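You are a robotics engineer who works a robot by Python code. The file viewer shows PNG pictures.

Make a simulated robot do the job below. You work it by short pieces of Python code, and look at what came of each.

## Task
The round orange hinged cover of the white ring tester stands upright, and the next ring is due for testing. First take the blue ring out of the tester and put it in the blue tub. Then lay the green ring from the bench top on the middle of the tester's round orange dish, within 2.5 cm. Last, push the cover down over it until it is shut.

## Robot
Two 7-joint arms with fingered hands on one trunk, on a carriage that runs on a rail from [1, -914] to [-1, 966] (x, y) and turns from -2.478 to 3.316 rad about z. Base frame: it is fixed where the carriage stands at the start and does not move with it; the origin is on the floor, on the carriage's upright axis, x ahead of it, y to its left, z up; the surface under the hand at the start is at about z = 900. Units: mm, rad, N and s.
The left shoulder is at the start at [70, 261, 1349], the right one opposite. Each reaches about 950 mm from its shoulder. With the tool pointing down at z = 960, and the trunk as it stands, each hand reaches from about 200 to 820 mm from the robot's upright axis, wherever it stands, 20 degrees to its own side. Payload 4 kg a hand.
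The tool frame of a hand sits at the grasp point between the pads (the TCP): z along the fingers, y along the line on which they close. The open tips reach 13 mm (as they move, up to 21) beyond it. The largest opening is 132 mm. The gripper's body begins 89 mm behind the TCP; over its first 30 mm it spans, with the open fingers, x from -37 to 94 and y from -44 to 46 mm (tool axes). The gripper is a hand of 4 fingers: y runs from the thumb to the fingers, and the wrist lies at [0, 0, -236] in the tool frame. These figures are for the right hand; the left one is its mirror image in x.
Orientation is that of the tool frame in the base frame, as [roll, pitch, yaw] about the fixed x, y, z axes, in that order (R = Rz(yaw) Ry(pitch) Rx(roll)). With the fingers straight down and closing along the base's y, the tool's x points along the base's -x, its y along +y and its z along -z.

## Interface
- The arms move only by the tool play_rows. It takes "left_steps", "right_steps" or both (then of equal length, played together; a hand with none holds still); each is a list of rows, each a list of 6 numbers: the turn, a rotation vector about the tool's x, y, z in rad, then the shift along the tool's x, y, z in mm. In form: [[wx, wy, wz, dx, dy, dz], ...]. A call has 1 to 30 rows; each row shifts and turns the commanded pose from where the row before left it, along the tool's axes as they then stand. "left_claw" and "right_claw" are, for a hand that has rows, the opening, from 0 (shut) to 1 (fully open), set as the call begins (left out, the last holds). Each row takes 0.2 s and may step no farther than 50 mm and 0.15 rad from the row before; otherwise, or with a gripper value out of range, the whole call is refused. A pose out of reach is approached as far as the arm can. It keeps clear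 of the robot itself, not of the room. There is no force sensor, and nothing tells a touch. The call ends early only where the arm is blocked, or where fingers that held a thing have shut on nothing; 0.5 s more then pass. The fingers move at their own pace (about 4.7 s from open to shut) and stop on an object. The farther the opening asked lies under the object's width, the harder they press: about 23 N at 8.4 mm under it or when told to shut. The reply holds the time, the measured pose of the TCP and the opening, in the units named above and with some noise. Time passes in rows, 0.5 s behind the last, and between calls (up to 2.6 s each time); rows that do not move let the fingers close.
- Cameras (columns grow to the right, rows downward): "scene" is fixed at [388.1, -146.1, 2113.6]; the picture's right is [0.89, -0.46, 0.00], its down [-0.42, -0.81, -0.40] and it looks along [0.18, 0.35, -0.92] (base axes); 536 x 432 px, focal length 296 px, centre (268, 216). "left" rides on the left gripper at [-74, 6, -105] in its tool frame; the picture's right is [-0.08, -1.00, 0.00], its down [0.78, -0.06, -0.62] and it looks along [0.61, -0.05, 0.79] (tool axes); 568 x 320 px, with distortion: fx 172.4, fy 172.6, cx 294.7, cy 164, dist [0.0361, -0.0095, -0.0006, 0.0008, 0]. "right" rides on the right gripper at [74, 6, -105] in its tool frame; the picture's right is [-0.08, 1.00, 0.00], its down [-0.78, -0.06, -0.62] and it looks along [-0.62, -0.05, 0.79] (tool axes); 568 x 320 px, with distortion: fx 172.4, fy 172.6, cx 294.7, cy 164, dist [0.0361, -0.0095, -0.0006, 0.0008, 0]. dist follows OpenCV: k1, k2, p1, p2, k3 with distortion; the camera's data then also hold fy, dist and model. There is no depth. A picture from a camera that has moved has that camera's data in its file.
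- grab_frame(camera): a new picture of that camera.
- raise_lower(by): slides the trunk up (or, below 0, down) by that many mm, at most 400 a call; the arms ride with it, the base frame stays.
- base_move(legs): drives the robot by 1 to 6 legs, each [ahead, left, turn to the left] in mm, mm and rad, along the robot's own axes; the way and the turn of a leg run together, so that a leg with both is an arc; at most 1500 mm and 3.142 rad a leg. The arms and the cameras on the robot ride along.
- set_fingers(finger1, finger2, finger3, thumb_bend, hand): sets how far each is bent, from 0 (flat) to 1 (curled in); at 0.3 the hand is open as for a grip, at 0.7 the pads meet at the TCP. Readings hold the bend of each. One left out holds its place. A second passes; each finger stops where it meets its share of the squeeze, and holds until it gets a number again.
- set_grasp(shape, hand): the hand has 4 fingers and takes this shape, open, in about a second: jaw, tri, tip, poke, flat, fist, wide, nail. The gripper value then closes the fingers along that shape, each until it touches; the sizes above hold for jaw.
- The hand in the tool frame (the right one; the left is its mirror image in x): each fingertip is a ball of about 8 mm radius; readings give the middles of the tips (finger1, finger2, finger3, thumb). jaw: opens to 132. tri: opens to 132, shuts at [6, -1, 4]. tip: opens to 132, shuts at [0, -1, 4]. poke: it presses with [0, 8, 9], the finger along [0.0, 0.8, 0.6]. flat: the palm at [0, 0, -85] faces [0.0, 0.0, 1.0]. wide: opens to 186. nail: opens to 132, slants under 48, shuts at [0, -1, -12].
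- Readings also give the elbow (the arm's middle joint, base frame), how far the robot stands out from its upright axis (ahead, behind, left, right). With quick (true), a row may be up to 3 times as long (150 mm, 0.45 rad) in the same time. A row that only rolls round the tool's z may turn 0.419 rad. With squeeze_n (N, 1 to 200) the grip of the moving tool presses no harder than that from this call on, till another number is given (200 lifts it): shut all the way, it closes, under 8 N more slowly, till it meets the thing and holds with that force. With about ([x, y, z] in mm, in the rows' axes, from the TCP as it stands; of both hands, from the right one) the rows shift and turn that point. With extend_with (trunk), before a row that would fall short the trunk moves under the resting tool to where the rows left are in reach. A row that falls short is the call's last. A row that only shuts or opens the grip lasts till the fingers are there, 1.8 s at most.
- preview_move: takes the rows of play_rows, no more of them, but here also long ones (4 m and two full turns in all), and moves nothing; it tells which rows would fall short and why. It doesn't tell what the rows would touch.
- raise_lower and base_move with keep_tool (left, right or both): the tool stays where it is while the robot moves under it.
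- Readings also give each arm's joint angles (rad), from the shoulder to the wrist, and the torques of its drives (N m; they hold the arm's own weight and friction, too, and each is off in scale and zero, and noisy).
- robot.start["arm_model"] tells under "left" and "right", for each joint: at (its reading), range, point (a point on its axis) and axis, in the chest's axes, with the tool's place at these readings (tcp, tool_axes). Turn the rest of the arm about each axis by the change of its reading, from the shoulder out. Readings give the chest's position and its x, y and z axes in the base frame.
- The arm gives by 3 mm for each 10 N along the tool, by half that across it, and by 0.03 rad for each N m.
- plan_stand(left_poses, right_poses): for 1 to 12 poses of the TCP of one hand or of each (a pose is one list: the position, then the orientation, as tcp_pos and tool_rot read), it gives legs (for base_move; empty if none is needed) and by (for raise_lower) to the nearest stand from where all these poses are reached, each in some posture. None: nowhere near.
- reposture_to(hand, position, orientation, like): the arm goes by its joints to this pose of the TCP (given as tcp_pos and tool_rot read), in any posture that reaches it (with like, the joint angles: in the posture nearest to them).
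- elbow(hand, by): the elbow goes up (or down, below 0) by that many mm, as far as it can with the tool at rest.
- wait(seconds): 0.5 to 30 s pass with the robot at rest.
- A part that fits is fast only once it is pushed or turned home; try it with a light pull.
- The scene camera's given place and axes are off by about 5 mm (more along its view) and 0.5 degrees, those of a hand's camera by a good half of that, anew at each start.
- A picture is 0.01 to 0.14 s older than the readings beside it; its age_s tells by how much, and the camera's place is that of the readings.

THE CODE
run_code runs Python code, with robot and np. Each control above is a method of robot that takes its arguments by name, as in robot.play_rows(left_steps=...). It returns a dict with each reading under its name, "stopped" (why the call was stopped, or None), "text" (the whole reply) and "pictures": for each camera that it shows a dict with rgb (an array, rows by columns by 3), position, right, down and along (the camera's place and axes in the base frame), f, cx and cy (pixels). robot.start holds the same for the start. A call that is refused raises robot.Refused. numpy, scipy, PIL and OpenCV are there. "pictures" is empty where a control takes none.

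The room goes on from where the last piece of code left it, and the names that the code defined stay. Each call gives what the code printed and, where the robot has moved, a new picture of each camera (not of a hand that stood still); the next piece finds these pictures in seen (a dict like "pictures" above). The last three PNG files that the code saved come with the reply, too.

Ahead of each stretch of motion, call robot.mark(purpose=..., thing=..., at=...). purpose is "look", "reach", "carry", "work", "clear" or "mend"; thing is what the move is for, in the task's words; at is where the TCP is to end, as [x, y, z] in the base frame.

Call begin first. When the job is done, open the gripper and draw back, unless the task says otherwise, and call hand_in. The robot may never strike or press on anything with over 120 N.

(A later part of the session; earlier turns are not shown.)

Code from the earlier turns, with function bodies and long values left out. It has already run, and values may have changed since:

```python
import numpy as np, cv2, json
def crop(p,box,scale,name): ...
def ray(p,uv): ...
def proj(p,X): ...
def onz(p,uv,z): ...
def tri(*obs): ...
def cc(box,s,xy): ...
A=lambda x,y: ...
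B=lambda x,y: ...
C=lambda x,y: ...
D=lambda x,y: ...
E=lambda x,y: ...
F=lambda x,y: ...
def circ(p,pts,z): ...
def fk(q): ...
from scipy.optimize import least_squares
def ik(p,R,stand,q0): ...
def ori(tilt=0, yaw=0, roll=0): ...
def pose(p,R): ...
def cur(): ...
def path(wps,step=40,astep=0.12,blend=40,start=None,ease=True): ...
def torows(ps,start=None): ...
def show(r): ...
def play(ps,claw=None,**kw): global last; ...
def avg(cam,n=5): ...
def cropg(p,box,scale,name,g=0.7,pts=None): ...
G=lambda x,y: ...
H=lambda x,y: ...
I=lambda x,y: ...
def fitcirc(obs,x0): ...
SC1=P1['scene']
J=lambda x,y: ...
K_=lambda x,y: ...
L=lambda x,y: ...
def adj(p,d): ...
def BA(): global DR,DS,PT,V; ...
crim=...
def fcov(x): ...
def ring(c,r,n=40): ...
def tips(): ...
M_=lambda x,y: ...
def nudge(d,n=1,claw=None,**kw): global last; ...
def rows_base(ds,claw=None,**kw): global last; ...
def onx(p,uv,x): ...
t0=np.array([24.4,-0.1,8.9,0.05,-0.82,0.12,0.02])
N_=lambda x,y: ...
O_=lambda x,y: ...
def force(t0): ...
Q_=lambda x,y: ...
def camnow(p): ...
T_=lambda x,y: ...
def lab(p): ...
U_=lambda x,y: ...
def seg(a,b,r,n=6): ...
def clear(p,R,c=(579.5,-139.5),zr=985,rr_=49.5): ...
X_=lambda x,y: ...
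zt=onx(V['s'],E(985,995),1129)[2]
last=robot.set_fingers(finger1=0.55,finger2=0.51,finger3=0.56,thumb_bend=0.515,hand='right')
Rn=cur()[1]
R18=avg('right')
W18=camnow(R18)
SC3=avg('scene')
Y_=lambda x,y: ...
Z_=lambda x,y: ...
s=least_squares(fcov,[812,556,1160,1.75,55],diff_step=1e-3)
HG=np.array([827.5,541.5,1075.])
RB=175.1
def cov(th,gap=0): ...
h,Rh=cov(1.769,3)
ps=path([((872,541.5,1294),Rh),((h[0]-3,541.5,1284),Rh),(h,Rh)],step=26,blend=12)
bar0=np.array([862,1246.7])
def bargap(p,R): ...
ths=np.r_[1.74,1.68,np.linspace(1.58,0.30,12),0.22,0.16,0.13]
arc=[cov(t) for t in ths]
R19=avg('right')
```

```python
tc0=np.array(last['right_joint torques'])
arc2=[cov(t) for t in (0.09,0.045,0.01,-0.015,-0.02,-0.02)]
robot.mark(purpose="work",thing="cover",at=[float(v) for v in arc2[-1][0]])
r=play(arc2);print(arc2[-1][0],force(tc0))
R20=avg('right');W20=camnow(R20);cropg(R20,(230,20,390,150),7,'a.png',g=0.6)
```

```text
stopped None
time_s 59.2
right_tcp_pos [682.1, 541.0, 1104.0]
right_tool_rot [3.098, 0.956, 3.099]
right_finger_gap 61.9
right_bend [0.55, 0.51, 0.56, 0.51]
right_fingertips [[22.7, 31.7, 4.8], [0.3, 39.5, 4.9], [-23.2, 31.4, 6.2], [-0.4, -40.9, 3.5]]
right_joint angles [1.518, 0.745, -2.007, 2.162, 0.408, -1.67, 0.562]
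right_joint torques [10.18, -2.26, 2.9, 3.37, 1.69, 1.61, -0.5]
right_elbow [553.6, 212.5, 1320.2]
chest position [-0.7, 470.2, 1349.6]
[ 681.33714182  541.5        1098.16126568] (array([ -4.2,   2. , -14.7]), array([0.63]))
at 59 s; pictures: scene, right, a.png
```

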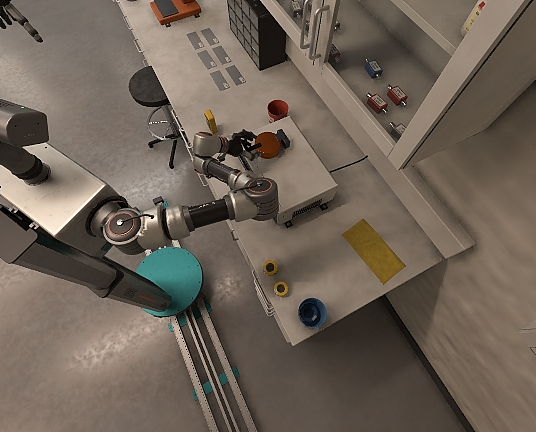

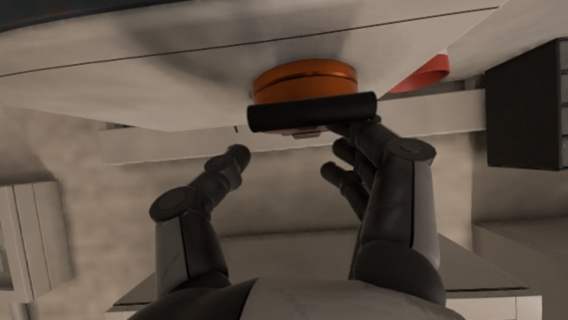

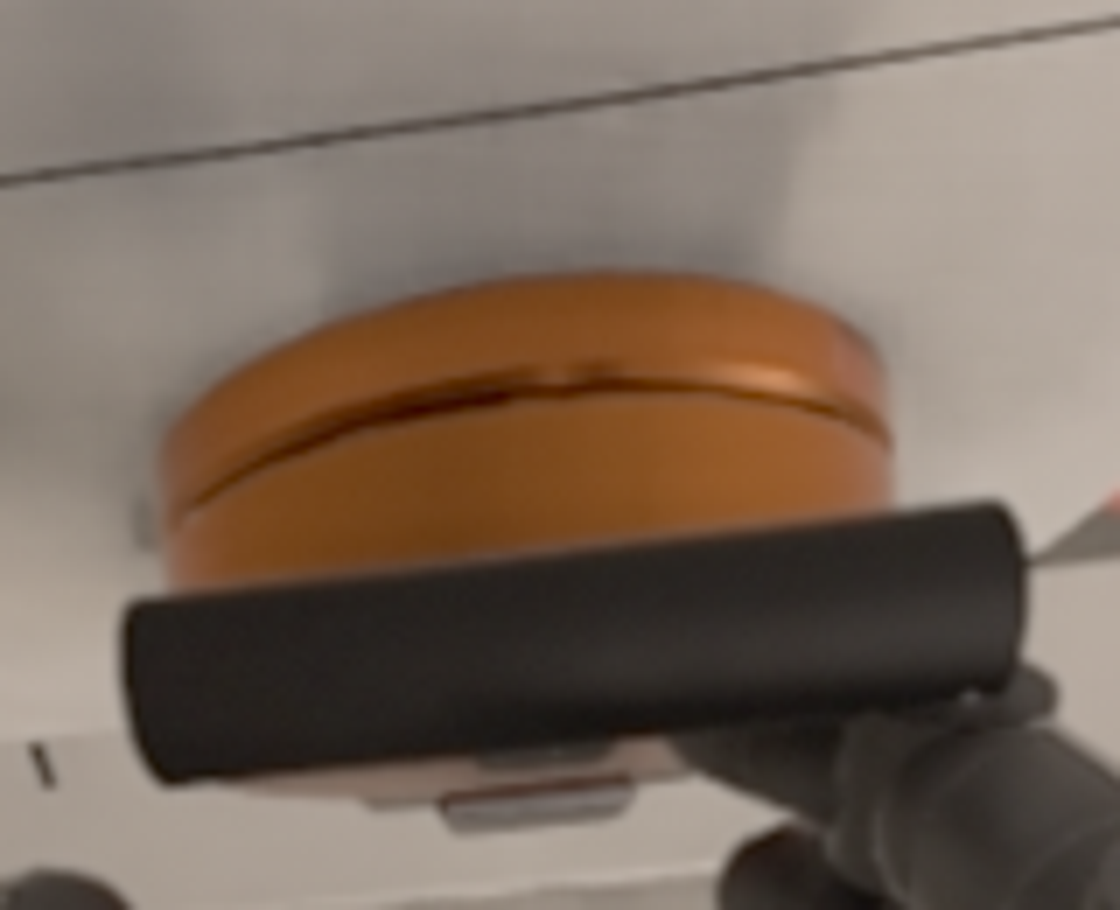

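```python
st=arc2[-1]
ps=path([((683,541.5,1140),st[1]),((590,520,1205),ori(.7))],start=st,step=26,blend=18)
robot.mark(purpose="clear",thing="cover",at=[590,520,1205])
last=robot.play_rows(right_steps=torows(ps,start=st),right_claw=1.0);show(last)
R21=avg('right');W21=camnow(R21);cropg(R21,(250,20,390,140),7,'a.png',g=0.6)
SC4=avg('scene');cropg(SC4,(195,85,415,350),4,'b.png');cropg(SC1,(195,85,415,350),4,'c.png')
```

```text
stopped None
time_s 61.4
right_tcp_pos [588.4, 518.4, 1205.0]
right_tool_rot [3.139, 0.708, -3.141]
right_finger_gap 131.8
right_bend [0.3, 0.3, 0.3, 0.28]
right_fingertips [[23.5, 74.4, 5.8], [0.7, 73.9, 5.1], [-23.0, 73.1, 5.8], [0.4, -74.6, 3.7]]
right_joint angles [1.735, 0.806, -1.74, 2.475, 1.005, -1.838, 0.543]
right_joint torques [16.4, -1.79, 8.03, -0.61, -1.12, -0.27, 0.03]
right_elbow [551.8, 194.8, 1384.8]
chest position [0.4, 471.2, 1346.5]
at 61 s; pictures: scene, right, a.png, b.png, c.png
```

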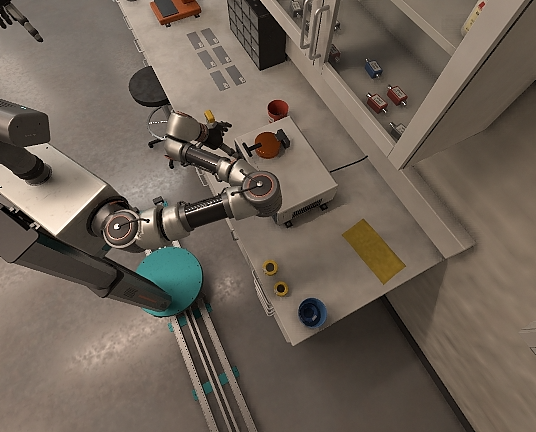

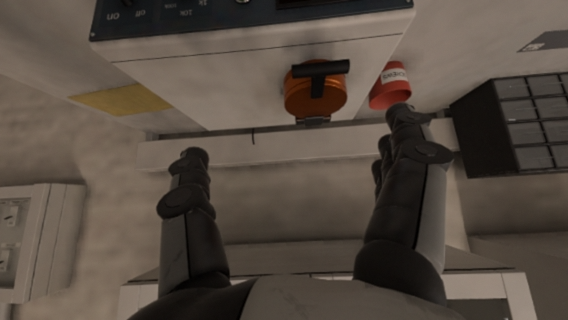

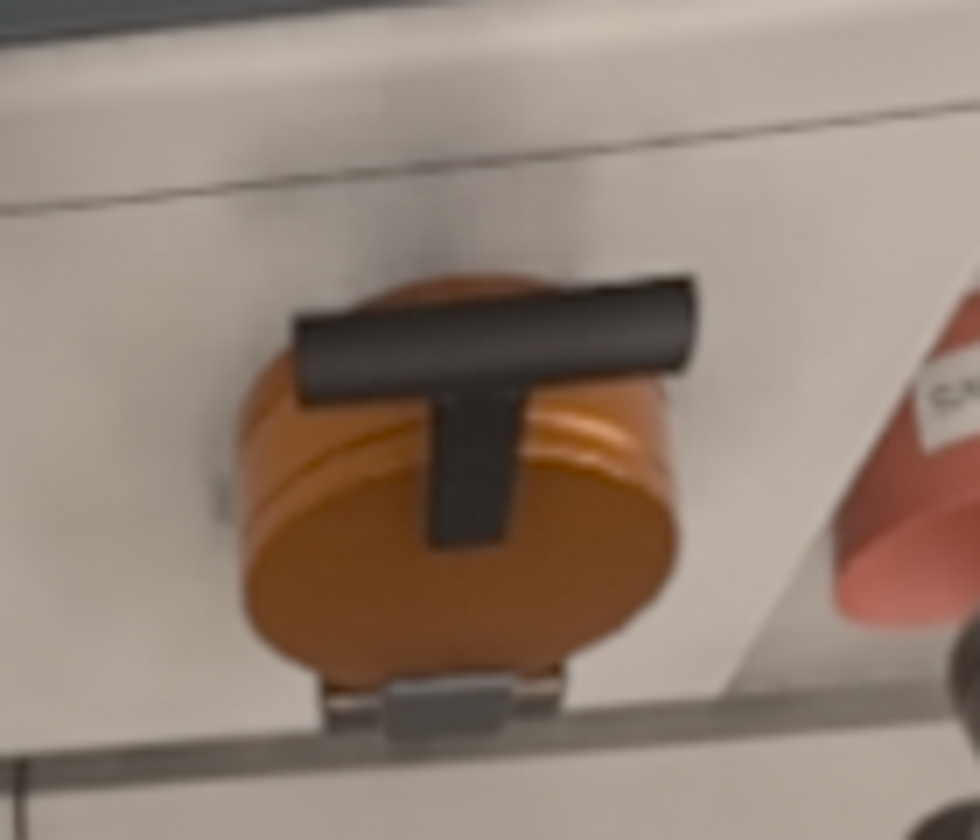

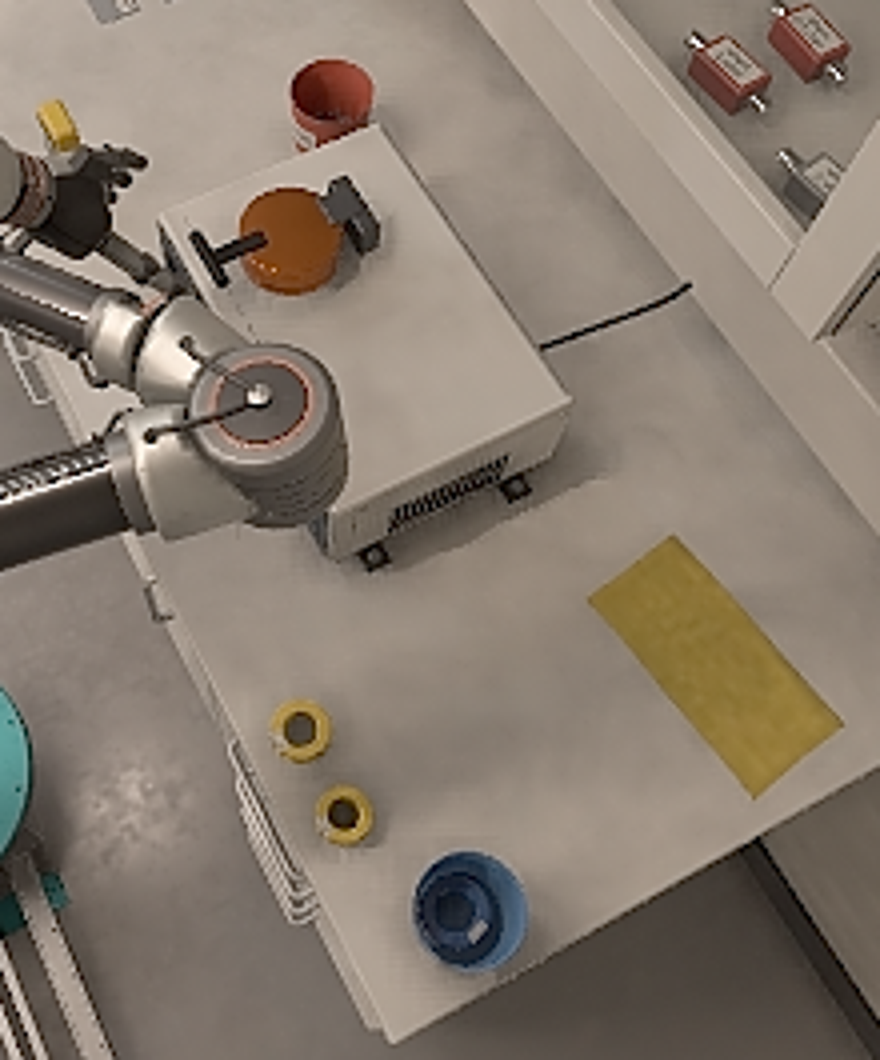

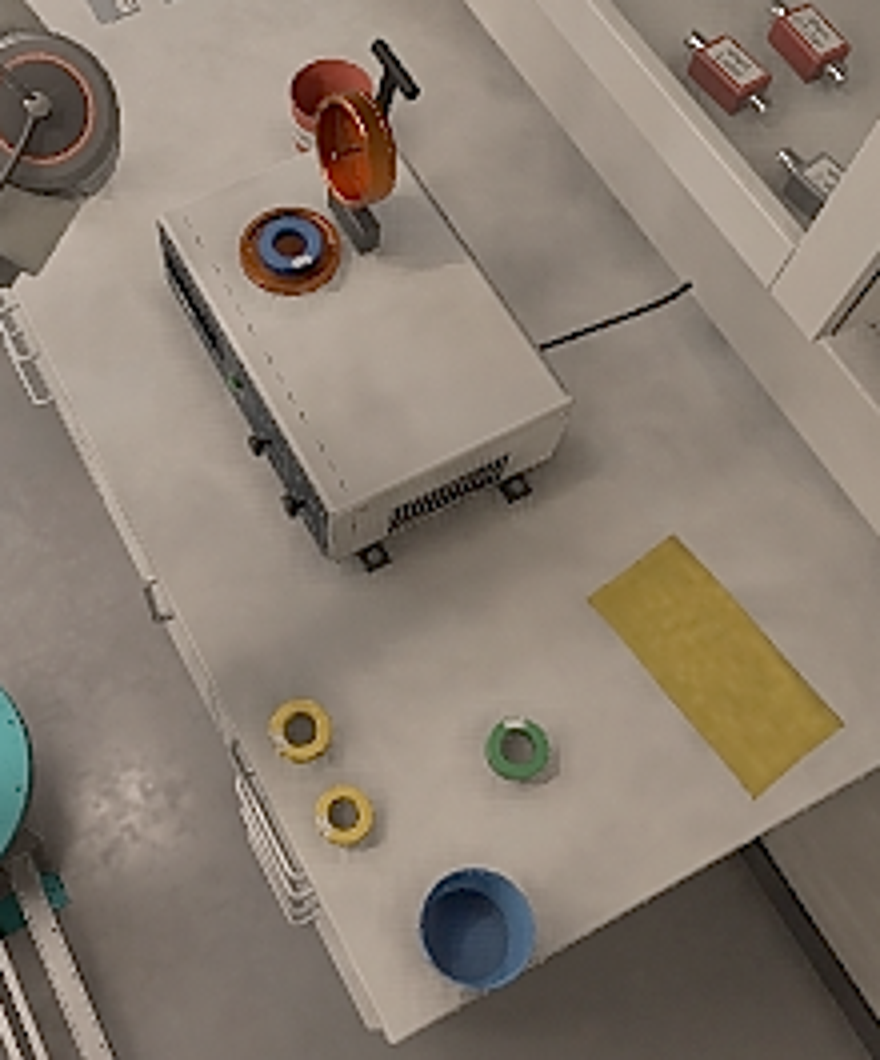

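```python
a=lambda x,y:cc((250,20),7,(x,y)); b=lambda x,y:cc((230,20),7,(x,y)); c=lambda x,y:cc((195,85),4,(x,y))
print('now',onx(W21,a(497,342),652.4),tri((W21,a(497,342)),(V['s'],c(210,259))),'pressed',onx(W20,b(575,645),652.4))
print('tub shift',(onz(V['s'],c(471,911),983)-onz(V['s'],c(478,928),983)).round(1))
```

```text
now [ 652.4  555.  1083.8] (array([ 656.4,  555.2, 1080. ]), [0.6, 0.6]) pressed [ 652.4  556.1 1081.8]
tub shift [ 1.9 15.4  0. ]
at 61 s; pictures: none, as the robot has not moved
```

Request:
hand_in()

```text
Handed in.
```

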